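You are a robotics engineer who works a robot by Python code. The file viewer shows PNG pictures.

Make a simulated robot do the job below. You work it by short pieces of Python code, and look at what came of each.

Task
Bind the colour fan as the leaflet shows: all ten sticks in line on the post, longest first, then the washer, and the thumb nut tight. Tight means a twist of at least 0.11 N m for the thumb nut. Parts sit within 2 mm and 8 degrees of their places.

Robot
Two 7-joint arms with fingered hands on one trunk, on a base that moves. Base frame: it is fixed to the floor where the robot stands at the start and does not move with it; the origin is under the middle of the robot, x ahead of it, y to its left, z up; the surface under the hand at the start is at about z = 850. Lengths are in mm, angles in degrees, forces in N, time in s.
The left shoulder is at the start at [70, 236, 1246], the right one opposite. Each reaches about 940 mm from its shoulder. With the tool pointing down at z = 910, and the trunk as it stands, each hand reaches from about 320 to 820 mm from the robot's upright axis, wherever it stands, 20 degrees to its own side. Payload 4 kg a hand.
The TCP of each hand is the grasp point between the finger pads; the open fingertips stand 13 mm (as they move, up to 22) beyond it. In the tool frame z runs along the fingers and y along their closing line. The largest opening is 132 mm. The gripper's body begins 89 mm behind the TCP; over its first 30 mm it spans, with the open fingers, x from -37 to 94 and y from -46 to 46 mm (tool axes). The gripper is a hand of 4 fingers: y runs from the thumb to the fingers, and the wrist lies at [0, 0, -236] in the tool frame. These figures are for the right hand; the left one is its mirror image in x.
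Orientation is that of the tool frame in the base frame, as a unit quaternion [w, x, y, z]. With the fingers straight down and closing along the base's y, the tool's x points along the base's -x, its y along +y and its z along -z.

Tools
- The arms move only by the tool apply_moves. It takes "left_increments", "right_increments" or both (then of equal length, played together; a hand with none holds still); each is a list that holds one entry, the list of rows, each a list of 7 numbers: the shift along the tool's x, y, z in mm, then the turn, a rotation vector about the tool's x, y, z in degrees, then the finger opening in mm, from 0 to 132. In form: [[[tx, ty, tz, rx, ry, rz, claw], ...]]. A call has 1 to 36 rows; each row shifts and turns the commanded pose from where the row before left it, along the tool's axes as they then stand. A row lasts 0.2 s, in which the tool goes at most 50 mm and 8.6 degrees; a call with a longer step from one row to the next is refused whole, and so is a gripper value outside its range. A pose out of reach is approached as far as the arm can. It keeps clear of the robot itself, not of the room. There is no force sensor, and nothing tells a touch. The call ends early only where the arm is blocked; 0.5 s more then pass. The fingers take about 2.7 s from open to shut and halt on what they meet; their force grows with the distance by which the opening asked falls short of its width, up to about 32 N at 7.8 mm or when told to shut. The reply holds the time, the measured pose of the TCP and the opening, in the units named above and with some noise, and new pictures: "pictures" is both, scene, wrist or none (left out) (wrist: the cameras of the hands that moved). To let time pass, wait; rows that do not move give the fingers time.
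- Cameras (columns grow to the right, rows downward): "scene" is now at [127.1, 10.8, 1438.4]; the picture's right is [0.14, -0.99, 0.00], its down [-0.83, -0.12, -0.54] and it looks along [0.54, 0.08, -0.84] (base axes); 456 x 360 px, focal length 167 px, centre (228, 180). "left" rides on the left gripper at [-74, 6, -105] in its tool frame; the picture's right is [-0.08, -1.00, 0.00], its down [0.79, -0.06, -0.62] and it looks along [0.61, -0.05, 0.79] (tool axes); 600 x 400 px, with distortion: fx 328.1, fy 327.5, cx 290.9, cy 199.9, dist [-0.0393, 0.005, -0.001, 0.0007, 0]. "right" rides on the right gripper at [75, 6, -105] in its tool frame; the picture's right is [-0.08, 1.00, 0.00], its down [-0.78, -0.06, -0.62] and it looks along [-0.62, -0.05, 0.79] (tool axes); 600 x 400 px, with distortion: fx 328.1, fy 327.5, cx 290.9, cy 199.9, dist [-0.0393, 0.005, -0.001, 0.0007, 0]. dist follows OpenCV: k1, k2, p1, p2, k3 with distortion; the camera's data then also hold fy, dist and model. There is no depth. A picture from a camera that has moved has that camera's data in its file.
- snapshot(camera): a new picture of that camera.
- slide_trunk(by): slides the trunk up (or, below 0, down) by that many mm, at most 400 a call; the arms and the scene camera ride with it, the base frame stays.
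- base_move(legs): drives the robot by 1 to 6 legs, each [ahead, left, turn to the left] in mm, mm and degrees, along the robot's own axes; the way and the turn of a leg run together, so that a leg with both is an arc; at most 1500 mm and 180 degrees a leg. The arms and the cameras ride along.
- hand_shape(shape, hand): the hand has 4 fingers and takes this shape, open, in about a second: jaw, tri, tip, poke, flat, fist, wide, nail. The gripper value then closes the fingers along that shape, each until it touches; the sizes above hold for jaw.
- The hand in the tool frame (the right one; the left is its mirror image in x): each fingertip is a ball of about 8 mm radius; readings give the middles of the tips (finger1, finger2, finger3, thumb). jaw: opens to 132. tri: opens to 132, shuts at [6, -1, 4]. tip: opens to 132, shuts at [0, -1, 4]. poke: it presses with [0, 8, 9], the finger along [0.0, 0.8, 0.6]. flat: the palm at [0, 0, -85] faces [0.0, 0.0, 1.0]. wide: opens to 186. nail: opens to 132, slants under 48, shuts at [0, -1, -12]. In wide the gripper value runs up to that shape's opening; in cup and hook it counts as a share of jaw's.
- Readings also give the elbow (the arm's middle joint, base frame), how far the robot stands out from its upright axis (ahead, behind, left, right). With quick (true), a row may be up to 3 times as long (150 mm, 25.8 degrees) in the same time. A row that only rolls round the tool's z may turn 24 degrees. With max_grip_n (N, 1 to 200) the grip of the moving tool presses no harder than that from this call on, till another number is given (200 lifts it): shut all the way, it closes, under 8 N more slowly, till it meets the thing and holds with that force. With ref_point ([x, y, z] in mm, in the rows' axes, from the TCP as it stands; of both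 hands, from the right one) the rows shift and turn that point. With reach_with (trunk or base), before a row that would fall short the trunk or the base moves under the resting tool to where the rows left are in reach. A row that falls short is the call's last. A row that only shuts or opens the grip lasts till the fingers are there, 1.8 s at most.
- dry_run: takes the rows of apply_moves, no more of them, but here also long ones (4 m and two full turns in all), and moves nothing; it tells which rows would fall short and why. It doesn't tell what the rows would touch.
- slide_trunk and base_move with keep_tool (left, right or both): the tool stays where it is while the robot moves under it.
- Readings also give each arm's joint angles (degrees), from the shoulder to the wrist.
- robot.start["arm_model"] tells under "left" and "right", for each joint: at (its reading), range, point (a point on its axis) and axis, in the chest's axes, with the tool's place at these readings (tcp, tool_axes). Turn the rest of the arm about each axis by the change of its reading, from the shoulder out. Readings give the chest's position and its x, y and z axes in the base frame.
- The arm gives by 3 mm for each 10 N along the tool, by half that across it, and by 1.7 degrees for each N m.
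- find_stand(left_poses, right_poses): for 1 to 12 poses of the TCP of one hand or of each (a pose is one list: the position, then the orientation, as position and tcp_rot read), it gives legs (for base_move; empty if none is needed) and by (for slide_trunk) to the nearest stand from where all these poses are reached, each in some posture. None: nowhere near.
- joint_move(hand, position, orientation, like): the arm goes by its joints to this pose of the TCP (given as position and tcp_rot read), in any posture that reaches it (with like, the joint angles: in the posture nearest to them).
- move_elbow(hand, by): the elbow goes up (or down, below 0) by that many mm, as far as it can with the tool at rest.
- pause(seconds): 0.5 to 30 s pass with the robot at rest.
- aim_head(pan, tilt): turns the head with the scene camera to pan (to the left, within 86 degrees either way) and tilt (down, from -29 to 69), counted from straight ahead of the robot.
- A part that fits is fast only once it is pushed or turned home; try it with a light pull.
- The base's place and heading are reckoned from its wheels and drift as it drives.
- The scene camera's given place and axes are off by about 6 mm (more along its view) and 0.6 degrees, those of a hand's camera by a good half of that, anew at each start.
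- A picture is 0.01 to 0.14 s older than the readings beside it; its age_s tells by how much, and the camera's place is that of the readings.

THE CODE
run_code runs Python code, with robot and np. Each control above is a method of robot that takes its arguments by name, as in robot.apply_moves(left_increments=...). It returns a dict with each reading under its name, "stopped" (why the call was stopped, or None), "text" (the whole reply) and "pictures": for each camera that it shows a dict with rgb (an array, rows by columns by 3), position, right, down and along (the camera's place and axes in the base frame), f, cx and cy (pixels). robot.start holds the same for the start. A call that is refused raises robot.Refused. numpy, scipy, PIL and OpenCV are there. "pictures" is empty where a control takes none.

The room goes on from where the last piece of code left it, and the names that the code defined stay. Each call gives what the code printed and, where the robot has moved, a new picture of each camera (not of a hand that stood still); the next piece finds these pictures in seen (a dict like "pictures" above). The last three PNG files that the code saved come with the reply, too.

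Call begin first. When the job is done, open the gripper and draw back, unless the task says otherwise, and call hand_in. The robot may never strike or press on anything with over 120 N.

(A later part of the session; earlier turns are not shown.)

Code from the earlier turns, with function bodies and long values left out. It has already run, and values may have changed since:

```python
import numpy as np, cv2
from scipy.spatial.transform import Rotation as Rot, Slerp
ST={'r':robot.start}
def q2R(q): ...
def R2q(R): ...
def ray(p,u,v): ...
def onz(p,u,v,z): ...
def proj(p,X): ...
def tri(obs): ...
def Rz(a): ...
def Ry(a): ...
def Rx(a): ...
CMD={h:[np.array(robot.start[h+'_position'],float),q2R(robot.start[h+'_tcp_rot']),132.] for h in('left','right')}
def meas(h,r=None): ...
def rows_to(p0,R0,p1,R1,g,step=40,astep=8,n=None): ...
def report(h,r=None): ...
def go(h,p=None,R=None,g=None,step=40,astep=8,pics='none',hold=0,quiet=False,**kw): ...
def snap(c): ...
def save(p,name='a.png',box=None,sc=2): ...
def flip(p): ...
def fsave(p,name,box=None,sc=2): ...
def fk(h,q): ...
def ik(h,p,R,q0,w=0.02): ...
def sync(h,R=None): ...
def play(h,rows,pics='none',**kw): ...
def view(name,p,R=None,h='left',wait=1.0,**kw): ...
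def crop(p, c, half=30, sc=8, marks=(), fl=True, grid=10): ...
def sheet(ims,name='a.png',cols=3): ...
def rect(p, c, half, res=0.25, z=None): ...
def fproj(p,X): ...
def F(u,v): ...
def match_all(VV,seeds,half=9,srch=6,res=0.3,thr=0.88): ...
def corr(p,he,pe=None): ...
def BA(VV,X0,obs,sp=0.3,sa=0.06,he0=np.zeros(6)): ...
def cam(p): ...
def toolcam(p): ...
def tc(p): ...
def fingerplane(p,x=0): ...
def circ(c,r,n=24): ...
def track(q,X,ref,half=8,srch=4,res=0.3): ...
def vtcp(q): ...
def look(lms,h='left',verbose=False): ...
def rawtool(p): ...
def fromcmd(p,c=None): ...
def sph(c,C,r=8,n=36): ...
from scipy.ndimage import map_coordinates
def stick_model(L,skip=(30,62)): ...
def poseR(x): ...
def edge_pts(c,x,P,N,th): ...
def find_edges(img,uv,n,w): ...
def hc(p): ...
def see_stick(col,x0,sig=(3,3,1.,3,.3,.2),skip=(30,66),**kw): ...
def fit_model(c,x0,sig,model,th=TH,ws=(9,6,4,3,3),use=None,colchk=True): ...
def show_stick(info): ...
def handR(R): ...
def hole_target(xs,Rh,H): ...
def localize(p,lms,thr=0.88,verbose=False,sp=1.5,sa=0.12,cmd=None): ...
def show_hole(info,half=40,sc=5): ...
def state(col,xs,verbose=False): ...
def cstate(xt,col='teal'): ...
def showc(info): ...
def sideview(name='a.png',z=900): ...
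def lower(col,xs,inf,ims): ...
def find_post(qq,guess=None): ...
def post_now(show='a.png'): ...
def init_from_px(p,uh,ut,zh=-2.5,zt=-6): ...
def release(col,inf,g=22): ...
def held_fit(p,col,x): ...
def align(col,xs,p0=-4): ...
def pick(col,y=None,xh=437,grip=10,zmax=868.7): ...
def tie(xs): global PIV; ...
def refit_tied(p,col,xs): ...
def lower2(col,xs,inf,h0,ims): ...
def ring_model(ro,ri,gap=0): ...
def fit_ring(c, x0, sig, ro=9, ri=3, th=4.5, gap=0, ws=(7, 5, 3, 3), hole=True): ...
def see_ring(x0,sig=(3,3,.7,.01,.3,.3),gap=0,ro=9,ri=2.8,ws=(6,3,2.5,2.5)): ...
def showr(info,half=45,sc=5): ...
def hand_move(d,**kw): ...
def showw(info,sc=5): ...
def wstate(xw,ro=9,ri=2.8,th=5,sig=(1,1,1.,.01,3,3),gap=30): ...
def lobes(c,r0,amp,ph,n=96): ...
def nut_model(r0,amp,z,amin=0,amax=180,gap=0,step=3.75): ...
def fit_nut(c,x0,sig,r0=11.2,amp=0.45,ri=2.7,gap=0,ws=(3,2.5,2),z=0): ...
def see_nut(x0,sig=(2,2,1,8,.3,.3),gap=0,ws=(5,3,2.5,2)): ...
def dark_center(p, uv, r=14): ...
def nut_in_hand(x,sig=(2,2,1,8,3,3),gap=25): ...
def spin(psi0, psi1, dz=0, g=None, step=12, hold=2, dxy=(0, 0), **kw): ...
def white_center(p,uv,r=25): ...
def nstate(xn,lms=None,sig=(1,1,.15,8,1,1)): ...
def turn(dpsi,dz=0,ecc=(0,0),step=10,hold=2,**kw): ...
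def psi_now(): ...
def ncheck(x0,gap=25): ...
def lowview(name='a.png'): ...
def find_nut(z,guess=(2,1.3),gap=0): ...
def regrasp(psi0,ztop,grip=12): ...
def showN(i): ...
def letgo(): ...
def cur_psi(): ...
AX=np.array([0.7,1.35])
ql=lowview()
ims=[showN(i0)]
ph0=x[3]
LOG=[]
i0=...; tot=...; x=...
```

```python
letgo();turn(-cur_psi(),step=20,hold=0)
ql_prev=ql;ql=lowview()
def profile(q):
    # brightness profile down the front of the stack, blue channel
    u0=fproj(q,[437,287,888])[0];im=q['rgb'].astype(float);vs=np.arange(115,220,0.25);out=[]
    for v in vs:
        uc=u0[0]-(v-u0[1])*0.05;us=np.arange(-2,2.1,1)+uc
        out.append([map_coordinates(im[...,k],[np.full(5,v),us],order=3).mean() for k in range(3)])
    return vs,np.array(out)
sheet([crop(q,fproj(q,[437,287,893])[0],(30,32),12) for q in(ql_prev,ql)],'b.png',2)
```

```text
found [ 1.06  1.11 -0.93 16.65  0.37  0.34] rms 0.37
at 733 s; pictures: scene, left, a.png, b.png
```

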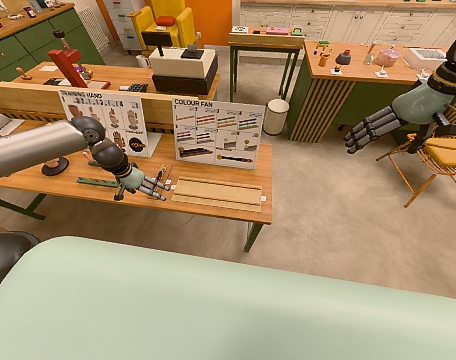

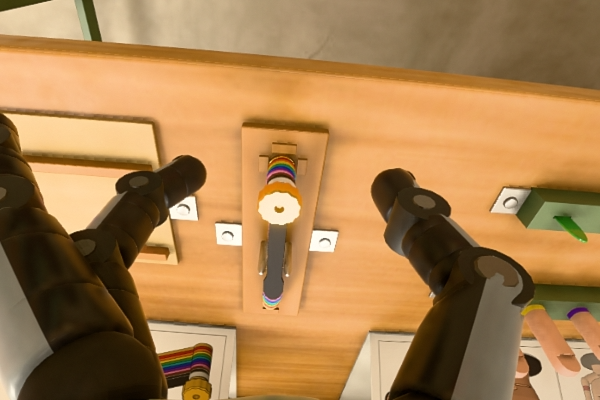

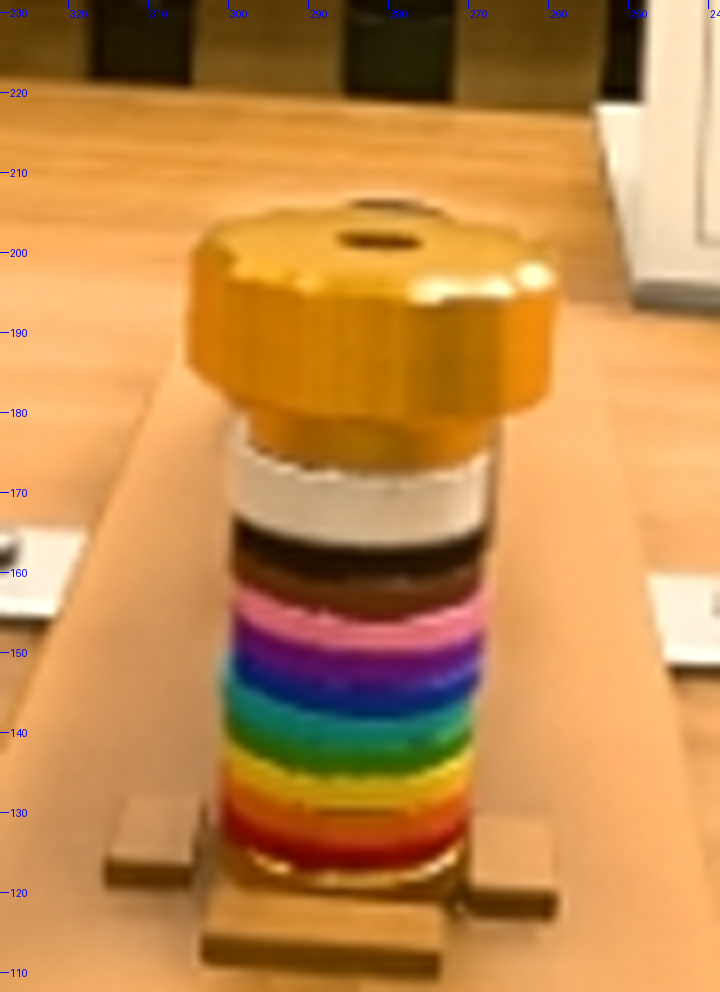

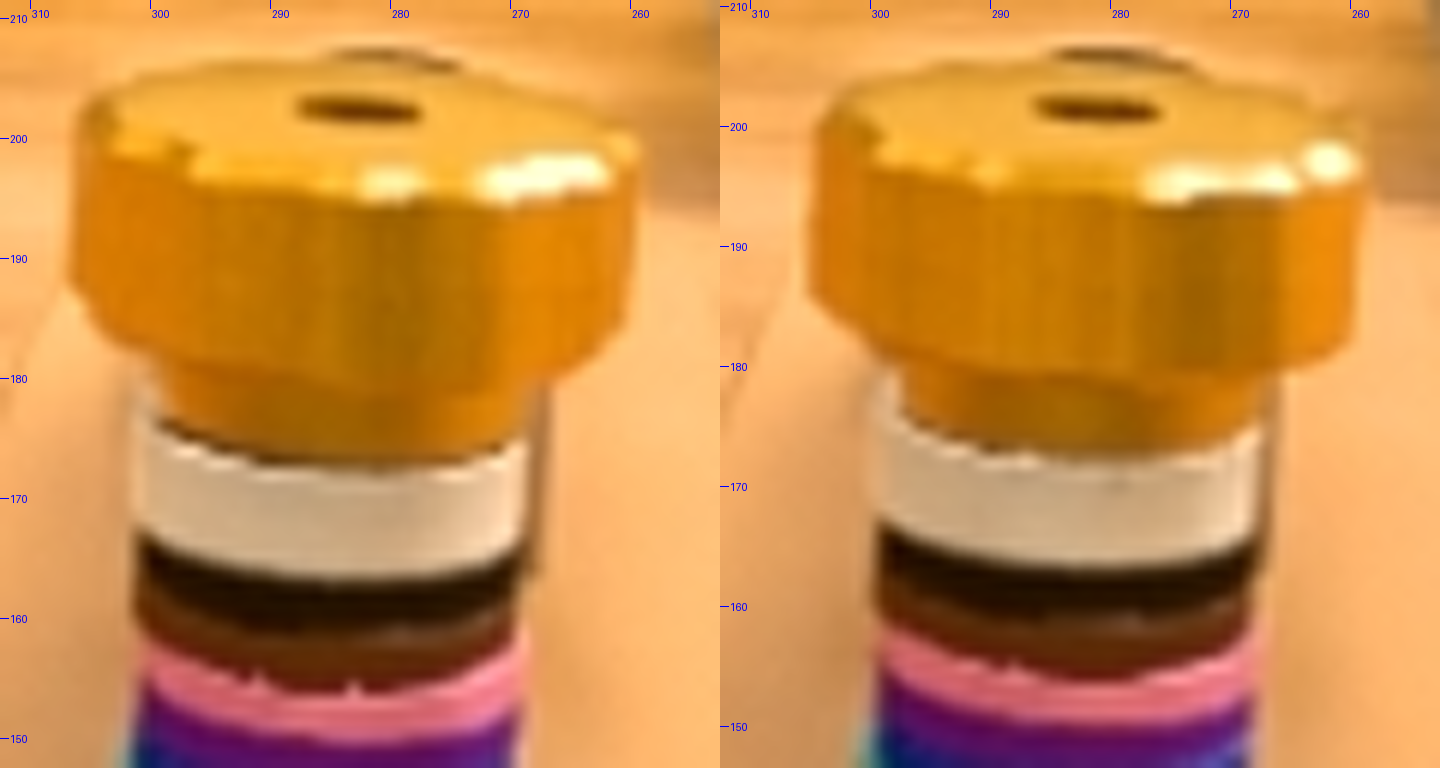

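```python
x,i0=regrasp(35,904.8);ims=[showN(i0)];ph0=x[3];tot=0;LOG=[]
while ST['r']['left_joint angles'][6]>-150:
    da=8;turn(-da,-da/360*0.8,step=4);tot+=da;x,i0=ncheck(x);ims.append(showN(i0));LOG.append((tot,float(round(x[3]-ph0,1))))
    if abs(x[3]-ph0)>3.0 or np.abs(x[:2]-AX).max()>2.5: print('lag');break
print(LOG);sheet(ims[-6:],'a.png',3)
```

```text
found [  0.93  -1.38 -21.22   6.     0.38  -1.56] rms 0.31
  found [ 1.18  1.2  -9.91 14.76  0.33 -0.52] rms 0.21
  found [ 1.98  1.44 -0.73 15.41  0.1  -0.28] rms 0.21
  found [ 0.71  0.7  -1.21 15.53  0.09 -0.35] rms 0.23
  found [ 0.93  1.96 -1.28 15.5  -0.05 -0.5 ] rms 0.21
left t 740.9 pos [436.  286.  907.2] err [-3.23  1.47  2.1 ] aerr [0.03 0.36 0.23] w 20.4 stop None
  nut [ 0.99  1.82 -1.19 15.31 -0.16 -0.89] rms 0.21 | read [436.  286.2 907.1] cmd [439.23 284.53 904.4 ] j7 60.3 tips [  0.1  16.1   5.7   0.  -20.4   3. ]
  nut [ 0.98  1.79 -1.07 15.69 -0.6  -0.69] rms 0.20 | read [436.1 286.3 906.8] cmd [439.23 284.53 904.38] j7 52.2 tips [  0.1  16.1   5.7   0.  -20.4   3. ]
  nut [ 0.89  1.82 -1.02 15.96 -0.71 -0.11] rms 0.20 | read [436.1 285.9 906.9] cmd [439.23 284.53 904.36] j7 44.4 tips [  0.1  16.1   5.7   0.  -20.4   3. ]
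  nut [ 0.85  1.79 -0.96 16.2  -0.88 -0.15] rms 0.19 | read [436.  286.5 906.8] cmd [439.23 284.53 904.35] j7 36.4 tips [  0.1  16.1   5.7   0.  -20.4   3. ]
  nut [ 0.78  1.76 -0.92 16.31 -0.95  0.01] rms 0.19 | read [435.9 286.6 906.8] cmd [439.23 284.53 904.33] j7 28.1 tips [  0.1  16.1   5.7   0.  -20.4   3. ]
  nut [ 0.81  1.79 -0.89 16.45 -0.65  0.54] rms 0.19 | read [435.8 286.5 906.7] cmd [439.23 284.53 904.31] j7 20.2 tips [  0.1  16.1   5.7   0.  -20.4   3. ]
  nut [ 0.71  1.75 -0.87 16.72 -0.4   1.05] rms 0.20 | read [435.7 286.2 906.8] cmd [439.23 284.53 904.29] j7 12.5 tips [  0.1  16.1   5.7   0.  -20.4   3. ]
  nut [ 0.51  1.48 -0.82 16.66 -0.05  1.12] rms 0.25 | read [435.9 286.3 906.7] cmd [439.23 284.53 904.28] j7 4.1 tips [ -0.6  17.2   5.1   0.  -20.4   3. ]
  nut [ 0.42  1.28 -0.76 16.56 -0.19  0.79] rms 0.21 | read [436.1 286.5 906.6] cmd [439.23 284.53 904.26] j7 -3.6 tips [ -0.6  17.2   5.1   0.3 -19.2   3.4]
  nut [ 0.4   1.11 -0.73 16.55 -0.06  0.55] rms 0.20 | read [436.1 286.5 906.6] cmd [439.23 284.53 904.24] j7 -11.5 tips [ -0.6  17.2   5.1   0.3 -19.2   3.4]
  nut [ 0.41  0.89 -0.69 16.65  0.01  0.48] rms 0.21 | read [436.2 286.4 906.6] cmd [439.23 284.53 904.22] j7 -19.9 tips [ -0.6  17.2   5.1   0.3 -19.2   3.4]
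  nut [ 0.4   0.74 -0.65 16.65  0.53  0.77] rms 0.21 | read [437.2 285.6 907. ] cmd [439.23 284.53 904.2 ] j7 -27.7 tips [ -0.6  17.2   5.1   0.3 -19.2   3.4]
  nut [ 0.45  0.79 -0.64 16.5   1.04  1.05] rms 0.19 | read [437.1 285.3 907.1] cmd [439.23 284.53 904.19] j7 -35.6 tips [ -0.6  17.2   5.1   0.3 -19.2   3.4]
  nut [ 0.54  0.71 -0.6  16.89  1.42  0.98] rms 0.20 | read [437.1 285.9 907.1] cmd [439.23 284.53 904.17] j7 -43.6 tips [ -0.6  17.2   5.1   0.3 -19.2   3.4]
  nut [ 0.45  0.65 -0.57 16.82  1.38  0.79] rms 0.22 | read [436.3 286.3 908.2] cmd [439.23 284.53 904.15] j7 -51.6 tips [ -0.6  17.2   5.1   0.3 -19.2   3.4]
  nut [ 0.53  0.52 -0.56 16.67  1.93  0.7 ] rms 0.21 | read [436.4 286.3 908. ] cmd [439.23 284.53 904.13] j7 -60.1 tips [  1.2  18.    4.9   0.3 -19.2   3.4]
  nut [ 0.52  0.47 -0.55 16.96  1.94  0.58] rms 0.21 | read [437.7 285.4 906.9] cmd [439.23 284.53 904.12] j7 -67.8 tips [  1.2  18.    4.9   0.3 -19.2   3.4]
  nut [ 0.43  0.49 -0.44 15.89  1.28 -1.79] rms 0.29 | read [437.4 285.5 906.7] cmd [439.23 284.53 904.1 ] j7 -75.1 tips [  1.2  18.    4.9   0.3 -19.2   3.4]
  nut [ 0.48  0.4  -0.35 15.39  0.29 -3.04] rms 0.46 | read [437.6 285.5 906.5] cmd [439.23 284.53 904.08] j7 -83.4 tips [  1.2  18.    4.9   0.3 -19.2   3.4]
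  nut [ 0.21  0.67 -0.29 16.4   1.03 -0.72] rms 0.41 | read [437.4 285.5 907.3] cmd [439.23 284.53 904.06] j7 -91.1 tips [  0.1  16.7   4.3   0.3 -19.2   3.4]
  nut [ 0.18  0.71 -0.22 16.9   1.64 -0.36] rms 0.36 | read [437.2 285.1 906.9] cmd [439.23 284.53 904.04] j7 -98.8 tips [  0.1  16.7   4.3   0.3 -19.2   3.4]
  nut [ 0.51  0.7  -0.13 17.23  0.91  0.41] rms 0.30 | read [435.8 287.6 907.2] cmd [439.23 284.53 904.03] j7 -107.4 tips [  0.1  16.7   4.3   0.3 -19.2   3.4]
  nut [ 0.57  0.65 -0.02 17.26  0.74  0.19] rms 0.35 | read [435.9 287.4 907.1] cmd [439.23 284.53 904.01] j7 -115.1 tips [  0.1  16.7   4.3   0.3 -19.2   3.4]
  nut [ 0.09  0.73  0.02 17.71  1.27  0.45] rms 0.37 | read [436.7 286.1 907.4] cmd [439.23 284.53 903.99] j7 -122.7 tips [  0.1  16.7   4.3   0.3 -19.2   3.4]
  nut [ 0.17  0.86  0.03 18.74  0.95  1.03] rms 0.33 | read [436.4 287.1 908.1] cmd [439.23 284.53 903.97] j7 -131.5 tips [  0.1  16.7   4.3   0.3 -19.2   3.4]
lag
[(8, 0.4), (16, 0.7), (24, 0.9), (32, 1.0), (40, 1.1), (48, 1.4), (56, 1.3), (64, 1.3), (72, 1.2), (80, 1.3), (88, 1.3), (96, 1.2), (104, 1.6), (112, 1.5), (120, 1.4), (128, 1.7), (136, 0.6), (144, 0.1), (152, 1.1), (160, 1.6), (168, 1.9), (176, 2.0), (184, 2.4), (192, 3.4)]
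at 765 s; pictures: scene, left, a.png
```

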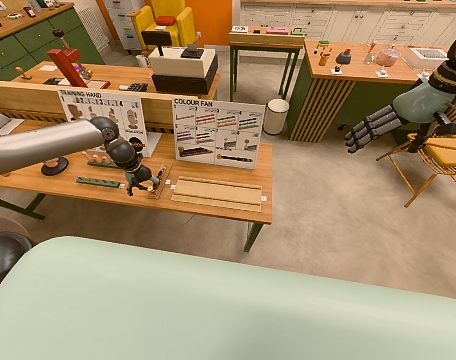

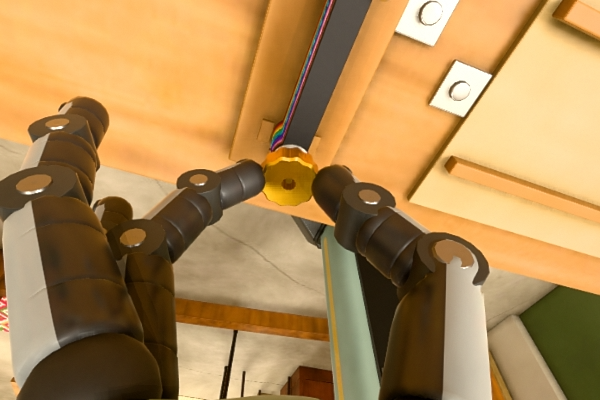

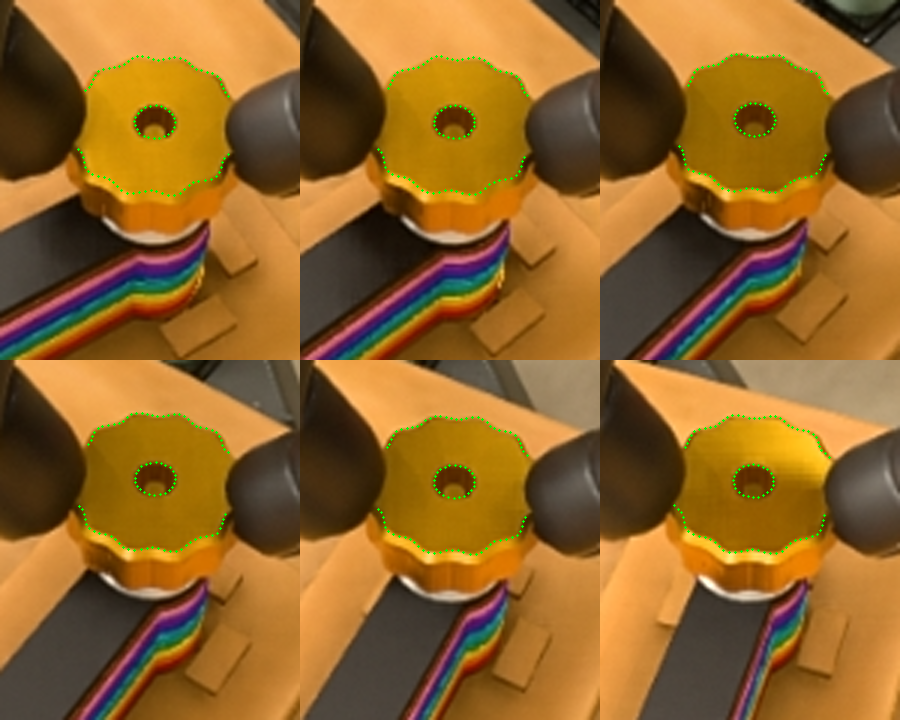

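```python
ims=[]
while ST['r']['left_joint angles'][6]>-160:
    da=6;turn(-da,0,step=3);tot+=da;x,i0=ncheck(x);ims.append(crop(i0['p'],(300,120),(70,110),2,[i0['uv']],grid=0));LOG.append((tot,float(round(x[3]-ph0,1))))
    if abs(x[3]-ph0)>9.0 or np.abs(x[:2]-AX).max()>2.5: print('lag');break
print(LOG[-8:]);sheet(ims[-6:],'a.png',3)
```

```text
nut [ 0.16  0.91  0.05 19.15  1.22  2.4 ] rms 0.31 | read [436.5 286.9 908.1] cmd [439.23 284.53 903.97] j7 -137.2 tips [  0.1  16.7   4.3   0.3 -19.2   3.4]
  nut [ 0.2   0.82  0.05 18.62  1.81  1.67] rms 0.30 | read [436.2 285.6 907. ] cmd [439.23 284.53 903.97] j7 -142.8 tips [  0.1  16.7   4.3   0.3 -19.2   3.4]
  nut [ 0.5   0.82 -0.01 18.39  2.56  0.7 ] rms 0.30 | read [436.5 285.6 907. ] cmd [439.23 284.53 903.97] j7 -148.7 tips [  0.1  16.7   4.3   0.3 -19.2   3.4]
  nut [-0.01  1.47 -0.08 18.56  2.72 -0.13] rms 0.29 | read [436.6 285.6 908.8] cmd [439.23 284.53 903.97] j7 -154.5 tips [  0.1  16.7   4.3   0.5 -20.1   3.9]
  nut [ 0.1   1.61 -0.14 18.8   2.48 -0.79] rms 0.28 | read [436.5 285.4 908.5] cmd [439.23 284.53 903.97] j7 -160.5 tips [  0.1  16.7   4.3   0.5 -20.1   3.9]
[(176, 2.0), (184, 2.4), (192, 3.4), (198, 3.8), (204, 3.3), (210, 3.1), (216, 3.3), (222, 3.5)]
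at 770 s; pictures: scene, left, a.png
```

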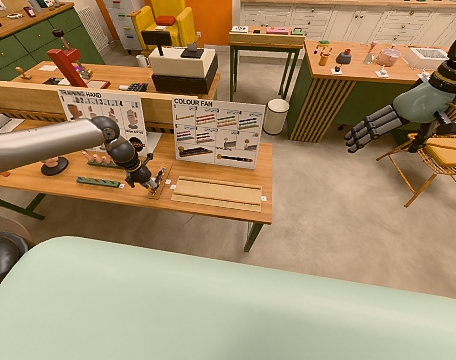

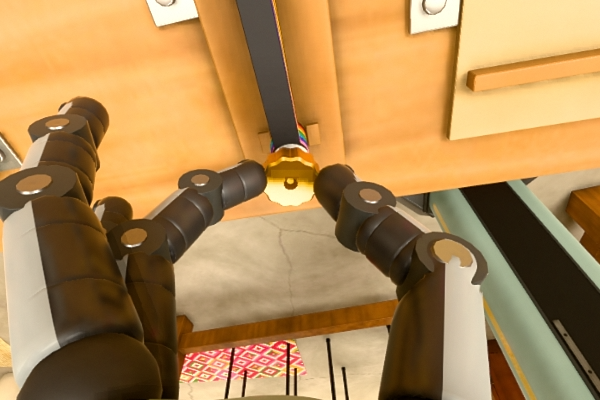

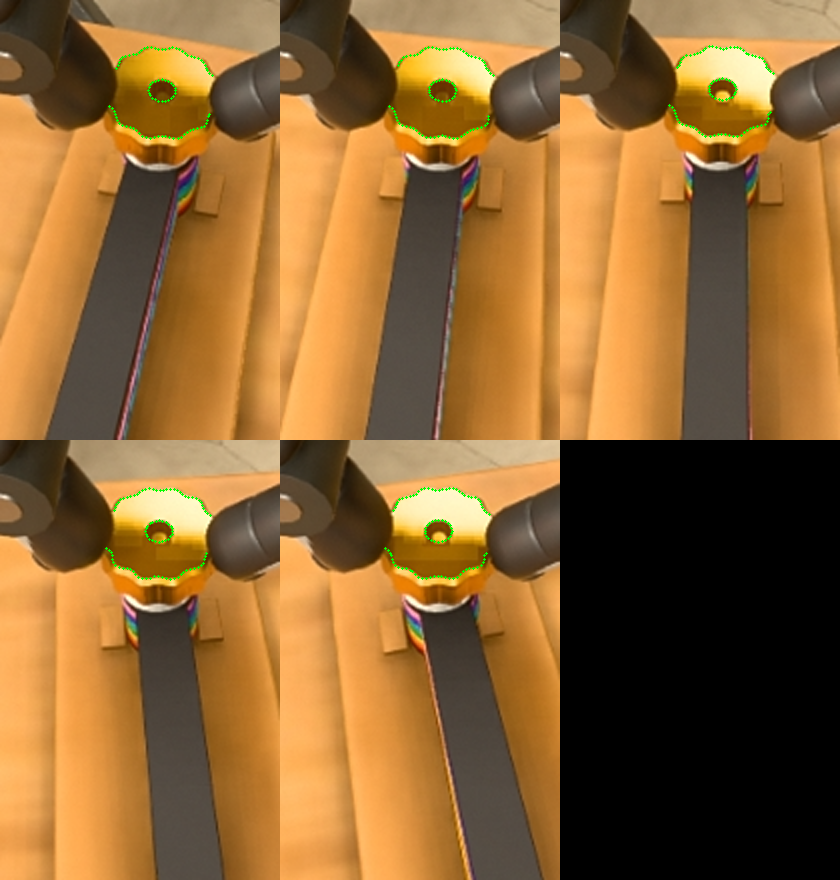

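```python
letgo()
turn(-cur_psi(),step=20,hold=0)
print(cur_psi(),ST['r']['left_joint angles'])
ql=lowview()
report('left')
```

```text
found [ 2.26 -0.04 -2.68 18.66 -0.01  0.65] rms 0.26
-7.547443540151814e-14 [80.4, 72.1, -93.9, 109.0, -78.6, -7.0, 36.8]
left t 780.7 pos [398.2 288.5 939.4] err [-1.8  1.5  4.4] aerr [-0.23  0.    0.11] w 68.9 stop None
at 781 s; pictures: scene, left, a.png
```

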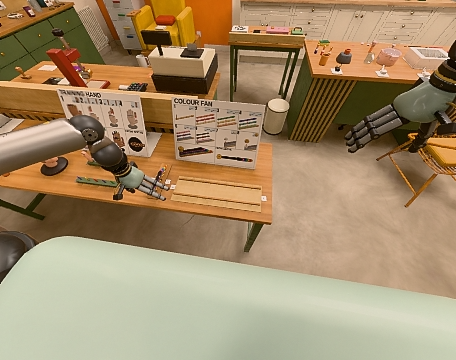

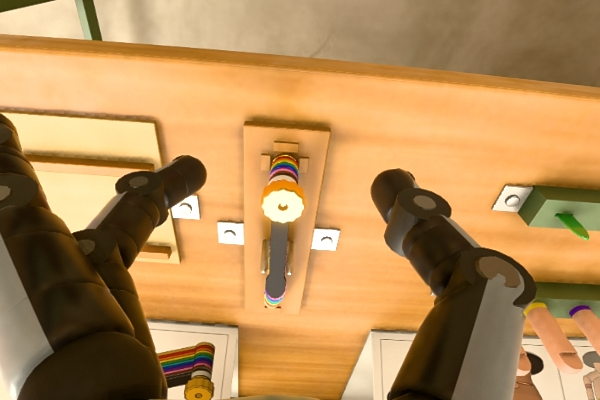

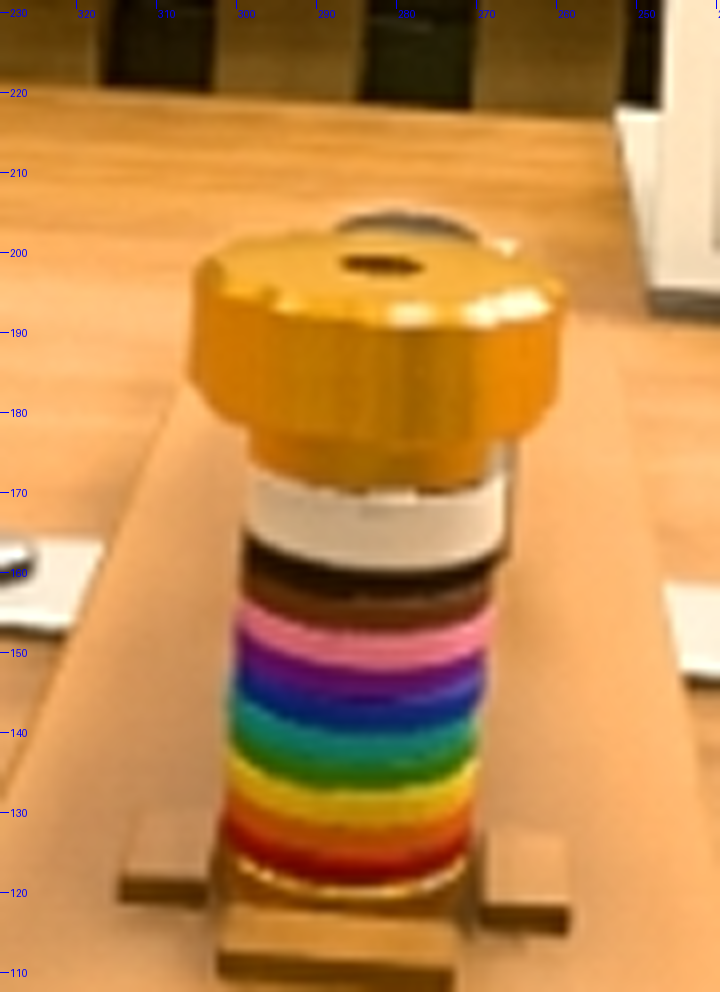

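```python
x,i0=regrasp(35,904.5,grip=14)
ph0=x[3];ims=[showN(i0)];LOG=[(cur_psi(),x[3])]
for k in range(5):
    turn(-6,0,step=3,hold=2)
    x,i0=ncheck(x);LOG.append((cur_psi(),x[3]));ims.append(showN(i0))
    e=Rot.from_matrix(meas('left')[1]@CMD['left'][1].T).as_rotvec(degrees=True)
    print(k,'psi %.1f lag %.2f'%(cur_psi(),x[3]-ph0),'aerr',e)
    if abs(x[3]-ph0)>9: break
sheet(ims,'a.png',3)
```

```text
found [  2.24  -1.29 -22.3   -1.76   0.51  -1.27] rms 0.30
  found [  0.71   0.94 -11.04  14.2    0.93  -0.51] rms 0.22
  found [ 1.15  1.53 -1.87 14.21  0.4  -0.53] rms 0.22
left t 787.8 pos [435.9 285.6 909.1] err [-3.13  1.09  4.3 ] aerr [-0.04  0.36  0.33] w 19.3 stop None
  nut [ 0.96  1.18 -1.83 14.5   0.18 -0.85] rms 0.22 | read [437.  285.8 908.3] cmd [439.03 284.51 904.1 ] j7 83.0 tips [ -0.4  17.5   4.8  -0.2 -18.7   2.4]
  nut [ 1.04  1.35 -1.78 16.43  0.17 -0.77] rms 0.25 | read [437.  285.7 908.1] cmd [439.03 284.51 904.1 ] j7 77.1 tips [ -0.4  17.5   4.8  -0.2 -18.7   2.4]
0 psi 42.2 lag 1.93 aerr [-0.02  0.36  0.32]
  nut [ 1.05  1.42 -1.72 16.94  0.27 -0.64] rms 0.27 | read [437.  285.3 907.9] cmd [439.03 284.51 904.1 ] j7 71.4 tips [ -0.4  17.5   4.8  -0.2 -18.7   2.4]
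1 psi 36.2 lag 2.44 aerr [ 0.14 -0.07  0.49]
  nut [ 1.02  1.4  -1.64 17.36 -0.06 -1.15] rms 0.26 | read [437.  285.4 907.8] cmd [439.03 284.51 904.1 ] j7 65.1 tips [ -0.4  17.5   4.8  -0.2 -18.7   2.4]
2 psi 30.2 lag 2.86 aerr [0.08 0.14 0.25]
  nut [ 0.9   1.38 -1.6  17.75  0.17 -0.36] rms 0.22 | read [437.  285.3 908. ] cmd [439.03 284.51 904.1 ] j7 59.5 tips [ -0.4  17.5   4.8  -0.2 -18.7   2.4]
3 psi 24.2 lag 3.24 aerr [0.2  0.16 0.47]
  nut [ 0.84  1.33 -1.53 17.71 -0.2  -0.46] rms 0.20 | read [436.9 285.5 908. ] cmd [439.03 284.51 904.1 ] j7 53.6 tips [ -0.4  17.5   4.8  -0.2 -18.7   2.4]
4 psi 18.2 lag 3.20 aerr [0.15 0.49 0.76]
at 793 s; pictures: scene, left, a.png
```

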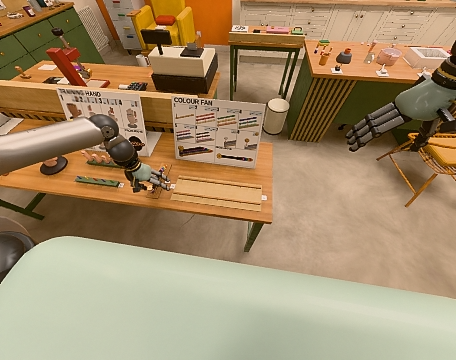

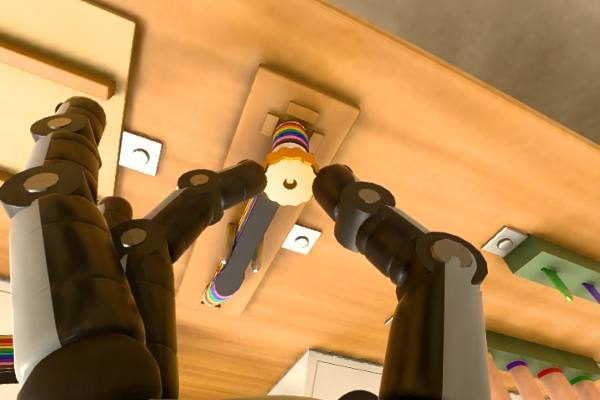

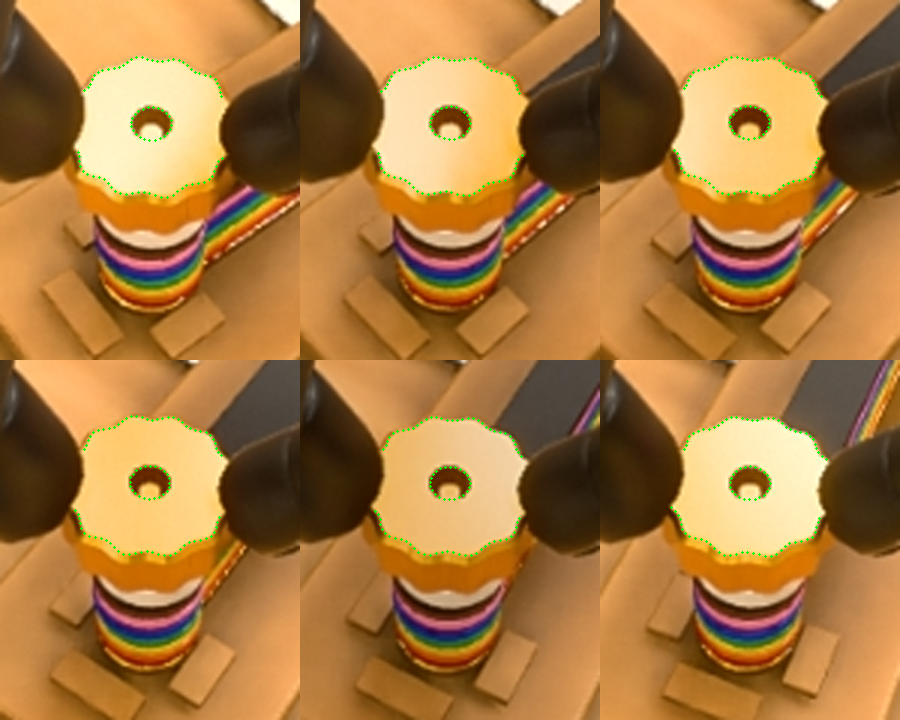

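```python
ims=[]
for k in range(6):
    turn(-8,0,step=3,hold=2)
    x,i0=ncheck(x);LOG.append((cur_psi(),x[3]));ims.append(showN(i0))
    e=Rot.from_matrix(meas('left')[1]@CMD['left'][1].T).as_rotvec(degrees=True)
    print(k,'psi %.1f lag %.2f'%(cur_psi(),x[3]-ph0),'aerr',e)
    if abs(x[3]-ph0)>9: break
sheet(ims,'a.png',3)
```

```text
nut [ 0.73  1.32 -1.47 18.32 -0.45 -0.22] rms 0.20 | read [436.8 285.8 908. ] cmd [439.03 284.51 904.1 ] j7 45.5 tips [ -0.4  17.5   4.8  -0.2 -18.7   2.4]
0 psi 10.2 lag 3.82 aerr [0.21 0.25 0.55]
  nut [ 0.47  1.25 -1.44 19.66 -0.42  0.44] rms 0.20 | read [437.2 285.8 908.7] cmd [439.03 284.51 904.1 ] j7 37.9 tips [ -0.4  17.5   4.8  -0.2 -18.7   2.4]
1 psi 2.2 lag 5.16 aerr [-0.12  0.11  0.51]
  nut [ 0.5   1.19 -1.44 20.47 -0.28  1.17] rms 0.21 | read [437.  285.7 908.4] cmd [439.03 284.51 904.1 ] j7 29.7 tips [ -0.4  17.5   4.8  -0.2 -18.7   2.4]
2 psi -5.8 lag 5.97 aerr [-0.23  0.01  0.38]
  nut [ 0.62  1.22 -1.43 20.91 -0.4   1.84] rms 0.25 | read [436.8 285.4 908. ] cmd [439.03 284.51 904.1 ] j7 22.3 tips [ -0.4  17.5   4.8  -0.2 -18.7   2.4]
3 psi -13.8 lag 6.41 aerr [0.13 0.1  0.67]
  nut [ 0.33  0.98 -1.44 21.34  0.08  1.9 ] rms 0.24 | read [437.1 286.  908.1] cmd [439.03 284.51 904.1 ] j7 14.0 tips [ -0.4  17.5   4.8  -0.2 -18.7   2.4]
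4 psi -21.8 lag 6.83 aerr [0.06 0.34 0.45]
  nut [ 0.31  0.9  -1.43 22.59  0.45  1.65] rms 0.24 | read [437.  286.2 908.2] cmd [439.03 284.51 904.1 ] j7 5.8 tips [ -0.4  17.5   4.8  -0.2 -18.7   2.4]
5 psi -29.8 lag 8.09 aerr [-0.05  0.25  0.33]
at 800 s; pictures: scene, left, a.png
```

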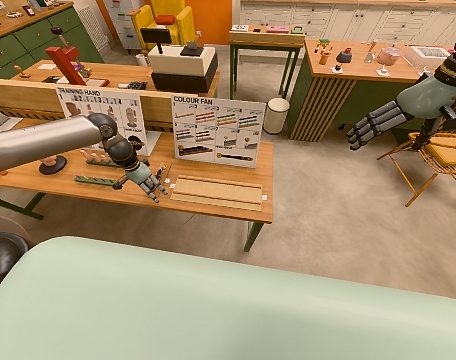

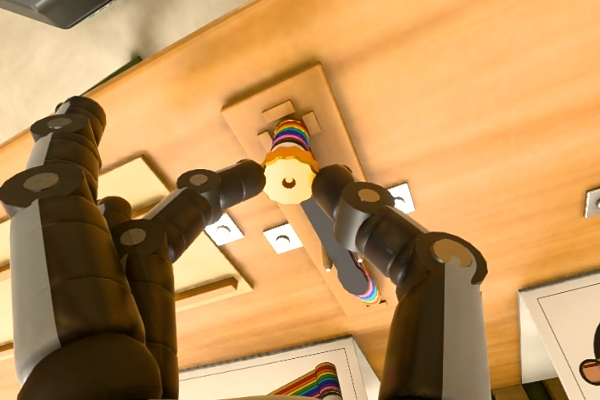

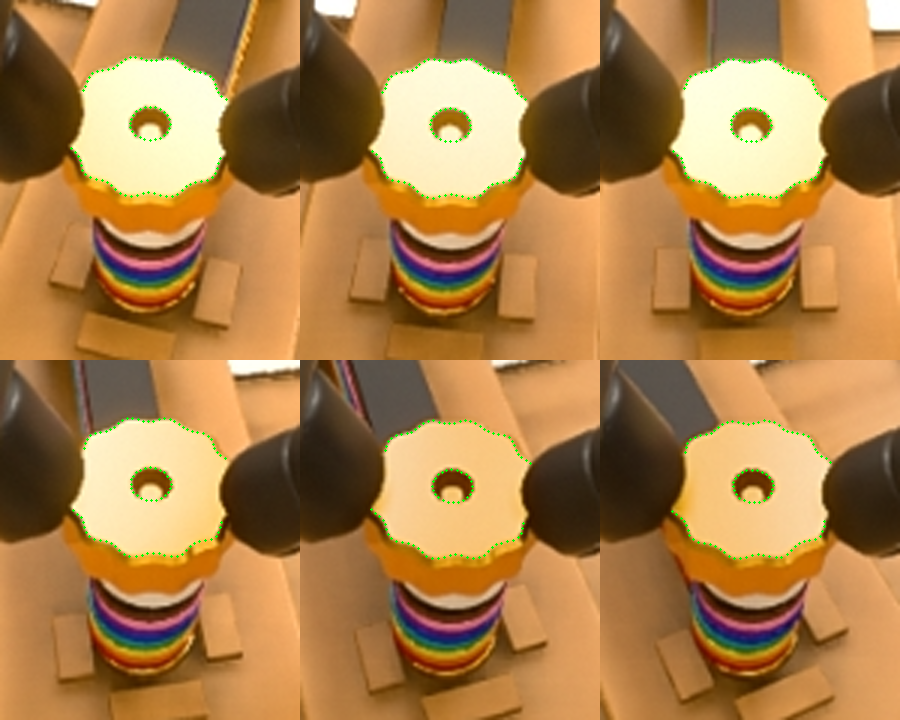

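```python
def avg_err(n=20):
    E=[];J=[];P=[]
    for k in range(n):
        r=robot.pause(seconds=0.5);ST['r']=r
        p,R=meas('left',r)
        E.append(Rot.from_matrix(R@CMD['left'][1].T).as_rotvec(degrees=True));J.append(r['left_joint angles']);P.append(p-CMD['left'][0])
    E=np.array(E);J=np.array(J);P=np.array(P)
    with np.printoptions(precision=3,suppress=True):
        print('aerr',E.mean(0),'+-',E.std(0)/np.sqrt(n));print('J',J.mean(0),'+-',J.std(0)/np.sqrt(n));print('P',P.mean(0))
    return E,J,P
A1=avg_err(16)
x,i0=ncheck(x);print('lag',x[3]-ph0)
print(np.round(A1[0][:,2],2),A1[1][:,6])
```

```text
aerr [-0.052  0.251  0.246] +- [0.    0.    0.012]
J [ 79.5    71.2   -97.6   107.2   -74.2    -8.4     5.725] +- [0.    0.    0.    0.    0.    0.    0.011]
P [-2.119  1.679  4.1  ]
  nut [ 0.3   1.07 -1.44 19.29  0.52  1.55] rms 0.29 | read [436.9 286.2 908.2] cmd [439.03 284.51 904.1 ] j7 5.7 tips [ -0.4  17.5   4.8  -0.2 -18.7   2.4]
lag 4.787931848465677
[0.33 0.33 0.33 0.33 0.22 0.22 0.22 0.22 0.22 0.22 0.22 0.22 0.22 0.22 0.22 0.22] [5.8 5.8 5.8 5.8 5.7 5.7 5.7 5.7 5.7 5.7 5.7 5.7 5.7 5.7 5.7 5.7]
at 808 s; pictures: scene
```

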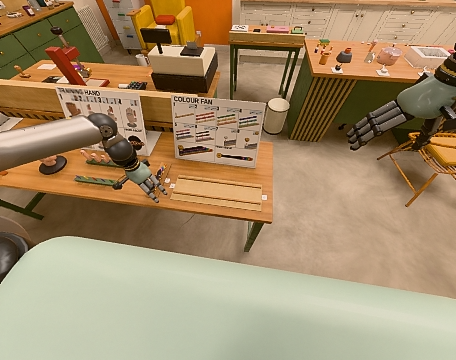

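```python
ims=[]
for k in range(9):
    turn(-8,0,step=4,hold=1)
    x,i0=ncheck(x);LOG.append((cur_psi(),x[3]));ims.append(showN(i0))
    e=Rot.from_matrix(meas('left')[1]@CMD['left'][1].T).as_rotvec(degrees=True)
    print(k,'psi %.1f lag %.2f'%(cur_psi(),x[3]-ph0),'aerr',e,'w',ST['r']['left_gripper_width'],'t',ST['r']['time_s'])
    if abs(x[3]-ph0)>14: break
sheet(ims,'a.png',3)
```

```text
nut [-0.01  0.95 -1.42 23.06  0.31  1.1 ] rms 0.20 | read [437.2 286.2 908.1] cmd [439.03 284.51 904.1 ] j7 -2.0 tips [ -0.4  17.5   4.8  -0.2 -18.7   2.4]
0 psi -37.8 lag 8.56 aerr [0.15 0.07 0.68] w 19.4 t 808.6
  nut [ 0.08  0.95 -1.4  24.32 -0.03  0.55] rms 0.20 | read [437.2 286.  907.8] cmd [439.03 284.51 904.1 ] j7 -9.8 tips [ -0.4  17.5   4.8  -0.2 -18.7   2.4]
1 psi -45.8 lag 9.82 aerr [0.09 0.21 0.74] w 19.4 t 809.3
  nut [-0.12  1.08 -1.42 25.21  0.3   0.55] rms 0.22 | read [437.1 285.6 908. ] cmd [439.03 284.51 904.1 ] j7 -17.9 tips [ -0.4  17.5   4.8   0.2 -18.6   4.2]
2 psi -53.8 lag 10.70 aerr [ 0.1  -0.05  0.53] w 19.4 t 810.2
  nut [-2.55  1.44 -1.52 28.79  0.8   0.39] rms 0.38 | read [437.2 285.1 908.2] cmd [439.03 284.51 904.1 ] j7 -26.4 tips [ -0.4  17.5   4.8  -0.6 -20.1   4.2]
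3 psi -61.8 lag 14.29 aerr [0.12 0.2  0.17] w 18.3 t 811.6
at 812 s; pictures: scene, left, a.png
```

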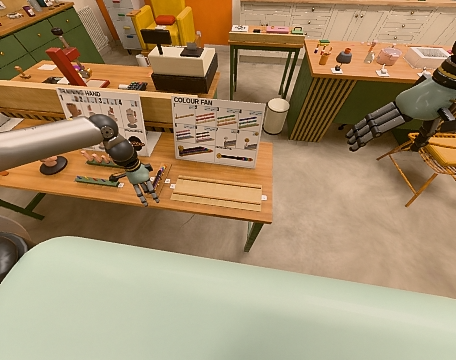

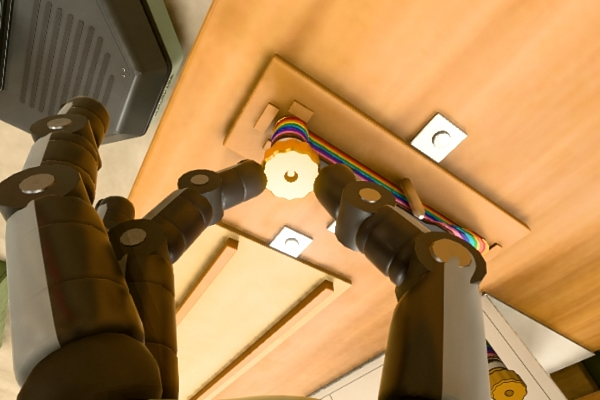

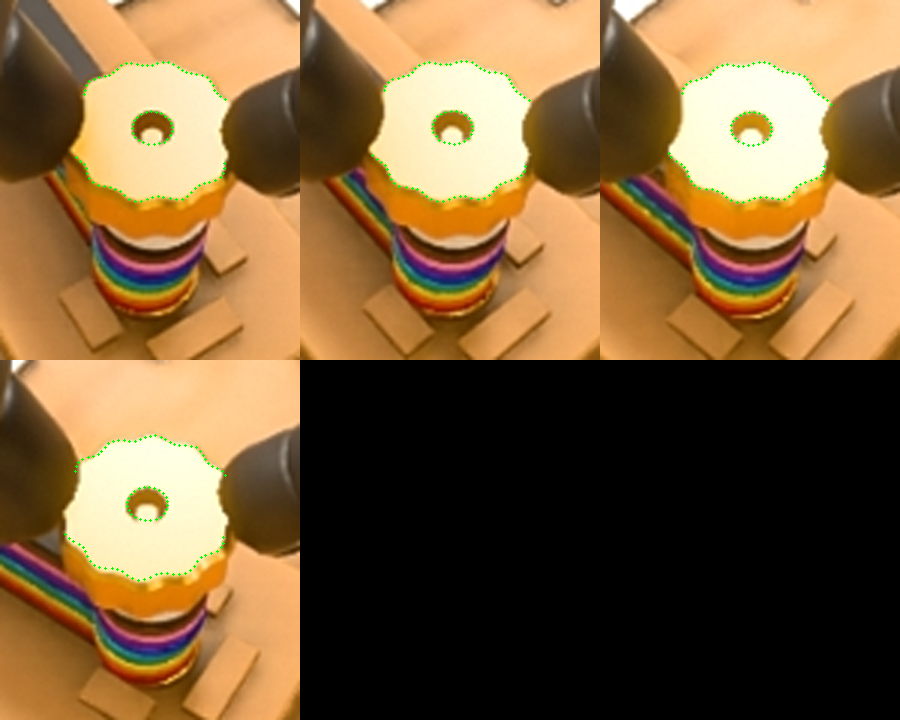

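```python
p0=snap('left')
print(ST['r']['left_joint angles'])
go('left',g=40,hold=2);print(ST['r']['left_joint angles'])
x,i=find_nut(-0.3,gap=10)
p1=i['p']
sheet([crop(p0,(290,165),(60,70),4,grid=0),crop(p1,(290,165),(60,70),4,grid=0)],'b.png',2)
go('left',CMD['left'][0]*[1,1,0]+[0,0,932],step=10,quiet=True)
turn(-cur_psi(),step=20,hold=0)
ql=lowview()
```

```text
[79.9, 70.9, -98.8, 107.1, -73.3, -8.6, -26.4]
left t 813.6 pos [436.3 285.5 906.8] err [-2.73  0.99  2.7 ] aerr [0.06 0.1  0.17] w 38.8 stop None
[79.8, 70.9, -98.8, 106.9, -73.2, -8.7, -26.5]
  found [-1.09  0.63 -0.92  0.84 -0.29  0.29] rms 0.21
at 821 s; pictures: scene, left, b.png, a.png
```

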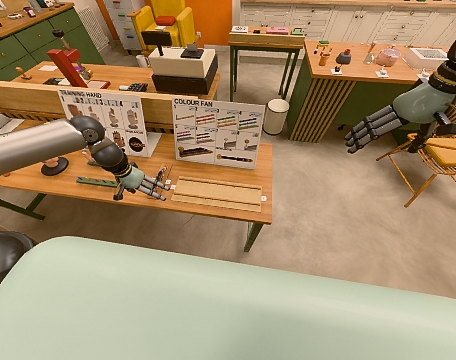

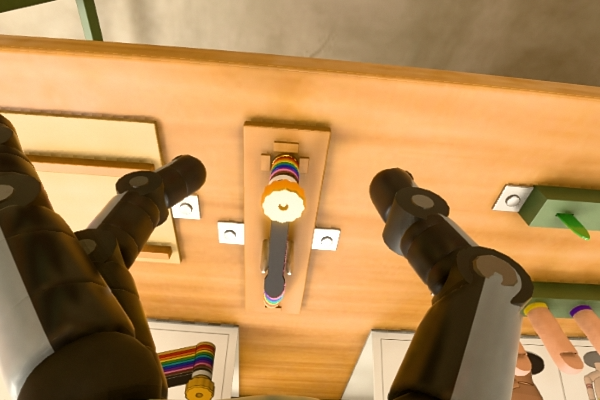

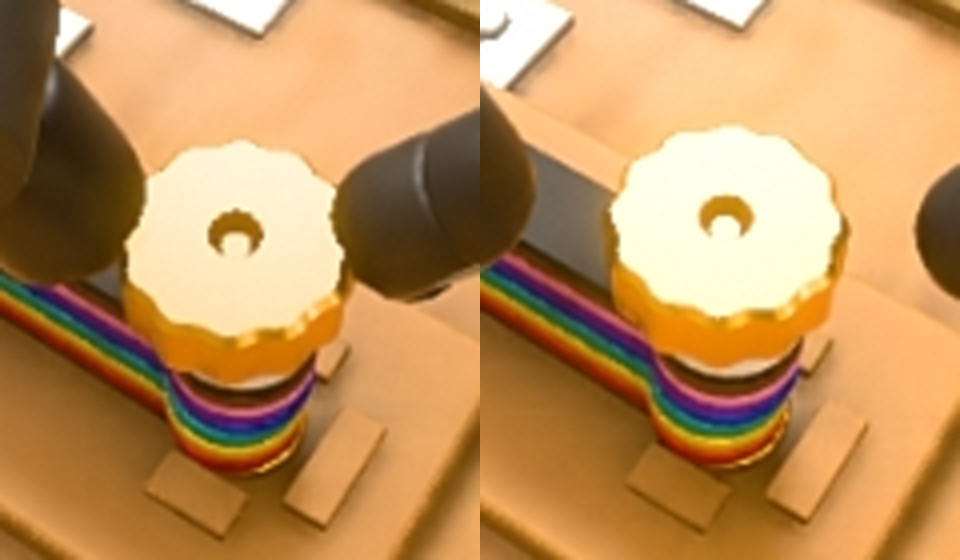

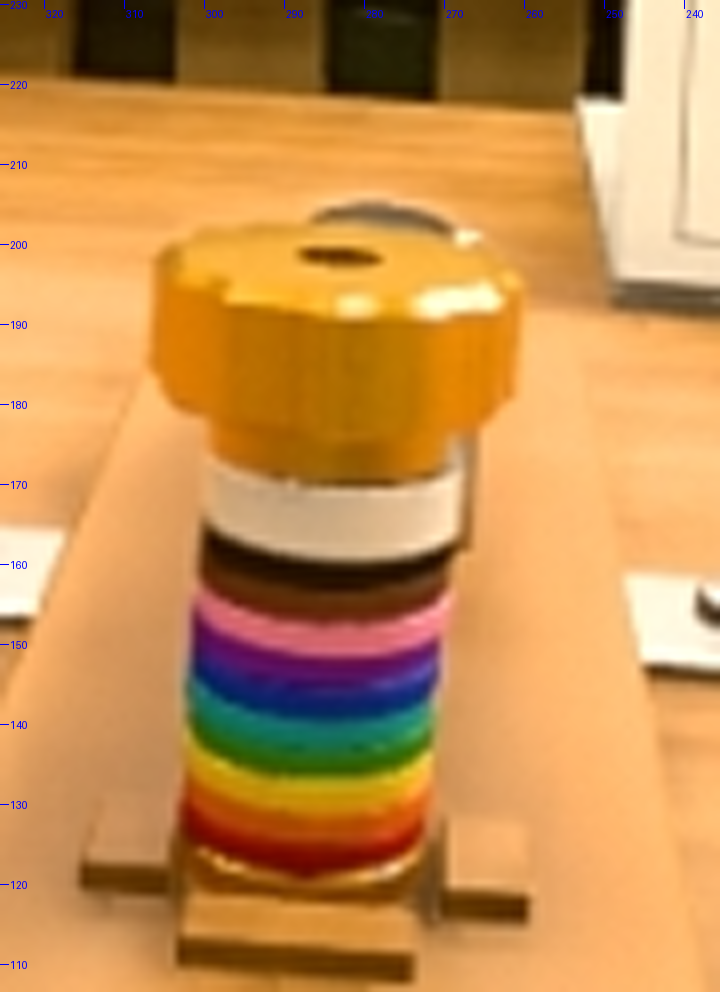

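```python
def stroke(psi0,grip,n=7,da=6,lim=9.5):
    x,i0=regrasp(psi0,904.3,grip=grip)
    ph0=x[3];L=[];ims=[showN(i0)]
    def ae(): return Rot.from_matrix(meas('left')[1]@CMD['left'][1].T).as_rotvec(degrees=True)
    L.append(dict(psi=cur_psi(),lag=0,p=i0['p'],e=ae(),j=ST['r']['left_joint angles'],x=x.copy(),t=ST['r']['time_s']))
    for k in range(n):
        turn(-da,0,step=3,hold=2)
        x,i0=ncheck(x);ims.append(showN(i0))
        L.append(dict(psi=cur_psi(),lag=x[3]-ph0,p=i0['p'],e=ae(),j=ST['r']['left_joint angles'],x=x.copy(),t=ST['r']['time_s']))
        print(k,'psi %.1f lag %.2f'%(cur_psi(),x[3]-ph0),'aerr',ae(),'w',ST['r']['left_gripper_width'],'t',ST['r']['time_s'])
        if abs(x[3]-ph0)>lim or abs(x[0]-L[0]['x'][0])>1.2: break
    go('left',g=40,hold=2,quiet=True)
    xe,ie=find_nut(-0.3,gap=10)
    L[-1]['popen']=ie['p'];L[-1]['xe']=xe
    m=len(L)-1
    turn(da*(m+1),0,step=12,hold=1)
    for k in range(m+1):
        turn(-da,0,step=3,hold=2)
        L[k]['p0']=snap('left');L[k]['e0']=ae();L[k]['j0']=ST['r']['left_joint angles']
        print('psi %.1f lag %.2f'%(L[k]['psi'],L[k]['lag']),'de',L[k]['e']-L[k]['e0'],'dj',np.array(L[k]['j'])-L[k]['j0'])
    go('left',CMD['left'][0]*[1,1,0]+[0,0,932],step=10,quiet=True)
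    sheet(ims,'a.png',4)
    return L
S1=stroke(15,20)
```

```text
found [  3.24   0.21 -22.99  14.19  -0.58  -0.46] rms 0.26
  found [  0.2    1.   -10.3   14.38  -0.31  -0.19] rms 0.22
  found [ 0.73  2.07 -1.99 14.26  0.11  0.02] rms 0.22
  found [ 0.72  2.07 -1.99 14.26  0.04  0.05] rms 0.23
  found [ 1.59  0.75 -2.27 14.14 -0.06 -0.16] rms 0.22
left t 829.0 pos [436.7 285.8 913. ] err [-2.29 -0.23  8.4 ] aerr [0.23 0.03 0.4 ] w 18.1 stop None
  nut [ 1.47  0.6  -2.25 13.99 -1.05 -0.91] rms 0.62 | read [436.7 285.6 913.1] cmd [438.99 286.03 903.9 ] j7 48.6 tips [  0.3  10.8   1.2   0.6 -13.4   0.4]
  nut [ 1.16  0.52 -2.23 14.29 -1.73 -2.71] rms 0.70 | read [436.4 285.7 913.1] cmd [438.99 286.03 903.9 ] j7 43.1 tips [  0.3  10.8   1.2   0.6 -13.4   0.4]
0 psi 8.2 lag 0.31 aerr [ 0.02 -0.23  0.76] w 17.6 t 830.5
  nut [ 1.26  0.64 -2.21 14.   -4.69 -3.14] rms 0.63 | read [436.2 285.7 913.2] cmd [438.99 286.03 903.9 ] j7 37.0 tips [ -0.2  10.    1.2   0.6 -13.4   0.4]
1 psi 2.2 lag 0.02 aerr [-0.    0.11  0.56] w 17.4 t 831.4
  nut [ 1.08  0.66 -2.19 14.87 -5.2  -3.99] rms 0.72 | read [435.7 284.1 911.9] cmd [438.99 286.03 903.9 ] j7 31.0 tips [ -0.2  10.    1.2   0.6 -13.4   0.4]
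2 psi -3.8 lag 0.89 aerr [0.   0.11 0.72] w 17.4 t 832.3
  nut [ 1.12  0.6  -2.2  17.07 -5.26 -3.91] rms 0.70 | read [435.3 284.1 911.9] cmd [438.99 286.03 903.9 ] j7 24.9 tips [ -0.2  10.    1.2   0.6 -13.4   0.4]
3 psi -9.8 lag 3.09 aerr [0.01 0.11 0.52] w 17.4 t 833.2
  nut [ 1.06  0.57 -2.2  17.23 -5.18 -3.99] rms 0.72 | read [435.4 284.7 913.9] cmd [438.99 286.03 903.9 ] j7 19.3 tips [ -0.2  10.    1.2   0.6 -13.4   0.4]
4 psi -15.8 lag 3.25 aerr [0.03 0.23 0.75] w 17.4 t 834.1
  nut [ 1.04  0.45 -2.22 18.57 -4.6  -4.  ] rms 0.73 | read [435.1 284.8 913.9] cmd [438.99 286.03 903.9 ] j7 13.3 tips [  0.3  10.9   1.8   0.6 -13.4   0.4]
5 psi -21.8 lag 4.58 aerr [0.2  0.43 0.72] w 17.4 t 835.0
  nut [ 0.97  0.41 -2.23 20.73 -3.97 -3.33] rms 0.68 | read [435.3 285.6 913.6] cmd [438.99 286.03 903.9 ] j7 7.3 tips [  0.3  10.9   1.8   0.6 -13.4   0.4]
6 psi -27.8 lag 6.74 aerr [0.17 0.19 0.74] w 17.4 t 835.9
  found [ 0.41  0.4  -1.38 18.99 -0.23  0.79] rms 0.22
psi 14.2 lag 0.00 de [ 0.16 -0.33  0.23] dj [ 1.2  0.3  0.   0.8 -0.9  0.4  0.8]
psi 8.2 lag 0.31 de [ 0.15 -0.45  0.8 ] dj [ 3.2  0.2 -2.5  0.8 -0.2  0.8  1.6]
psi 2.2 lag 0.02 de [-0.11 -0.12  0.23] dj [ 3.2  0.3 -2.5  0.8 -0.2  0.9  1.1]
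psi -3.8 lag 0.89 de [ 0.11 -0.23  0.58] dj [ 3.1  0.3 -2.5  0.9 -0.1  0.8  1.3]
psi -9.8 lag 3.09 de [ 0.11 -0.01  0.47] dj [ 3.2  0.  -2.5  0.6 -0.5  1.   1.3]
psi -15.8 lag 3.25 de [ 0.23 -0.03  0.45] dj [ 3.2  0.1 -2.5  0.7 -0.5  0.9  1.3]
psi -21.8 lag 4.58 de [0.36 0.05 0.34] dj [ 3.1  0.1 -2.5  0.9 -0.4  0.7  1.5]
psi -27.8 lag 6.74 de [0.36 0.03 0.81] dj [ 0.6  0.2  0.5  0.7 -1.4  0.2  1.3]
at 847 s; pictures: scene, left, a.png
```

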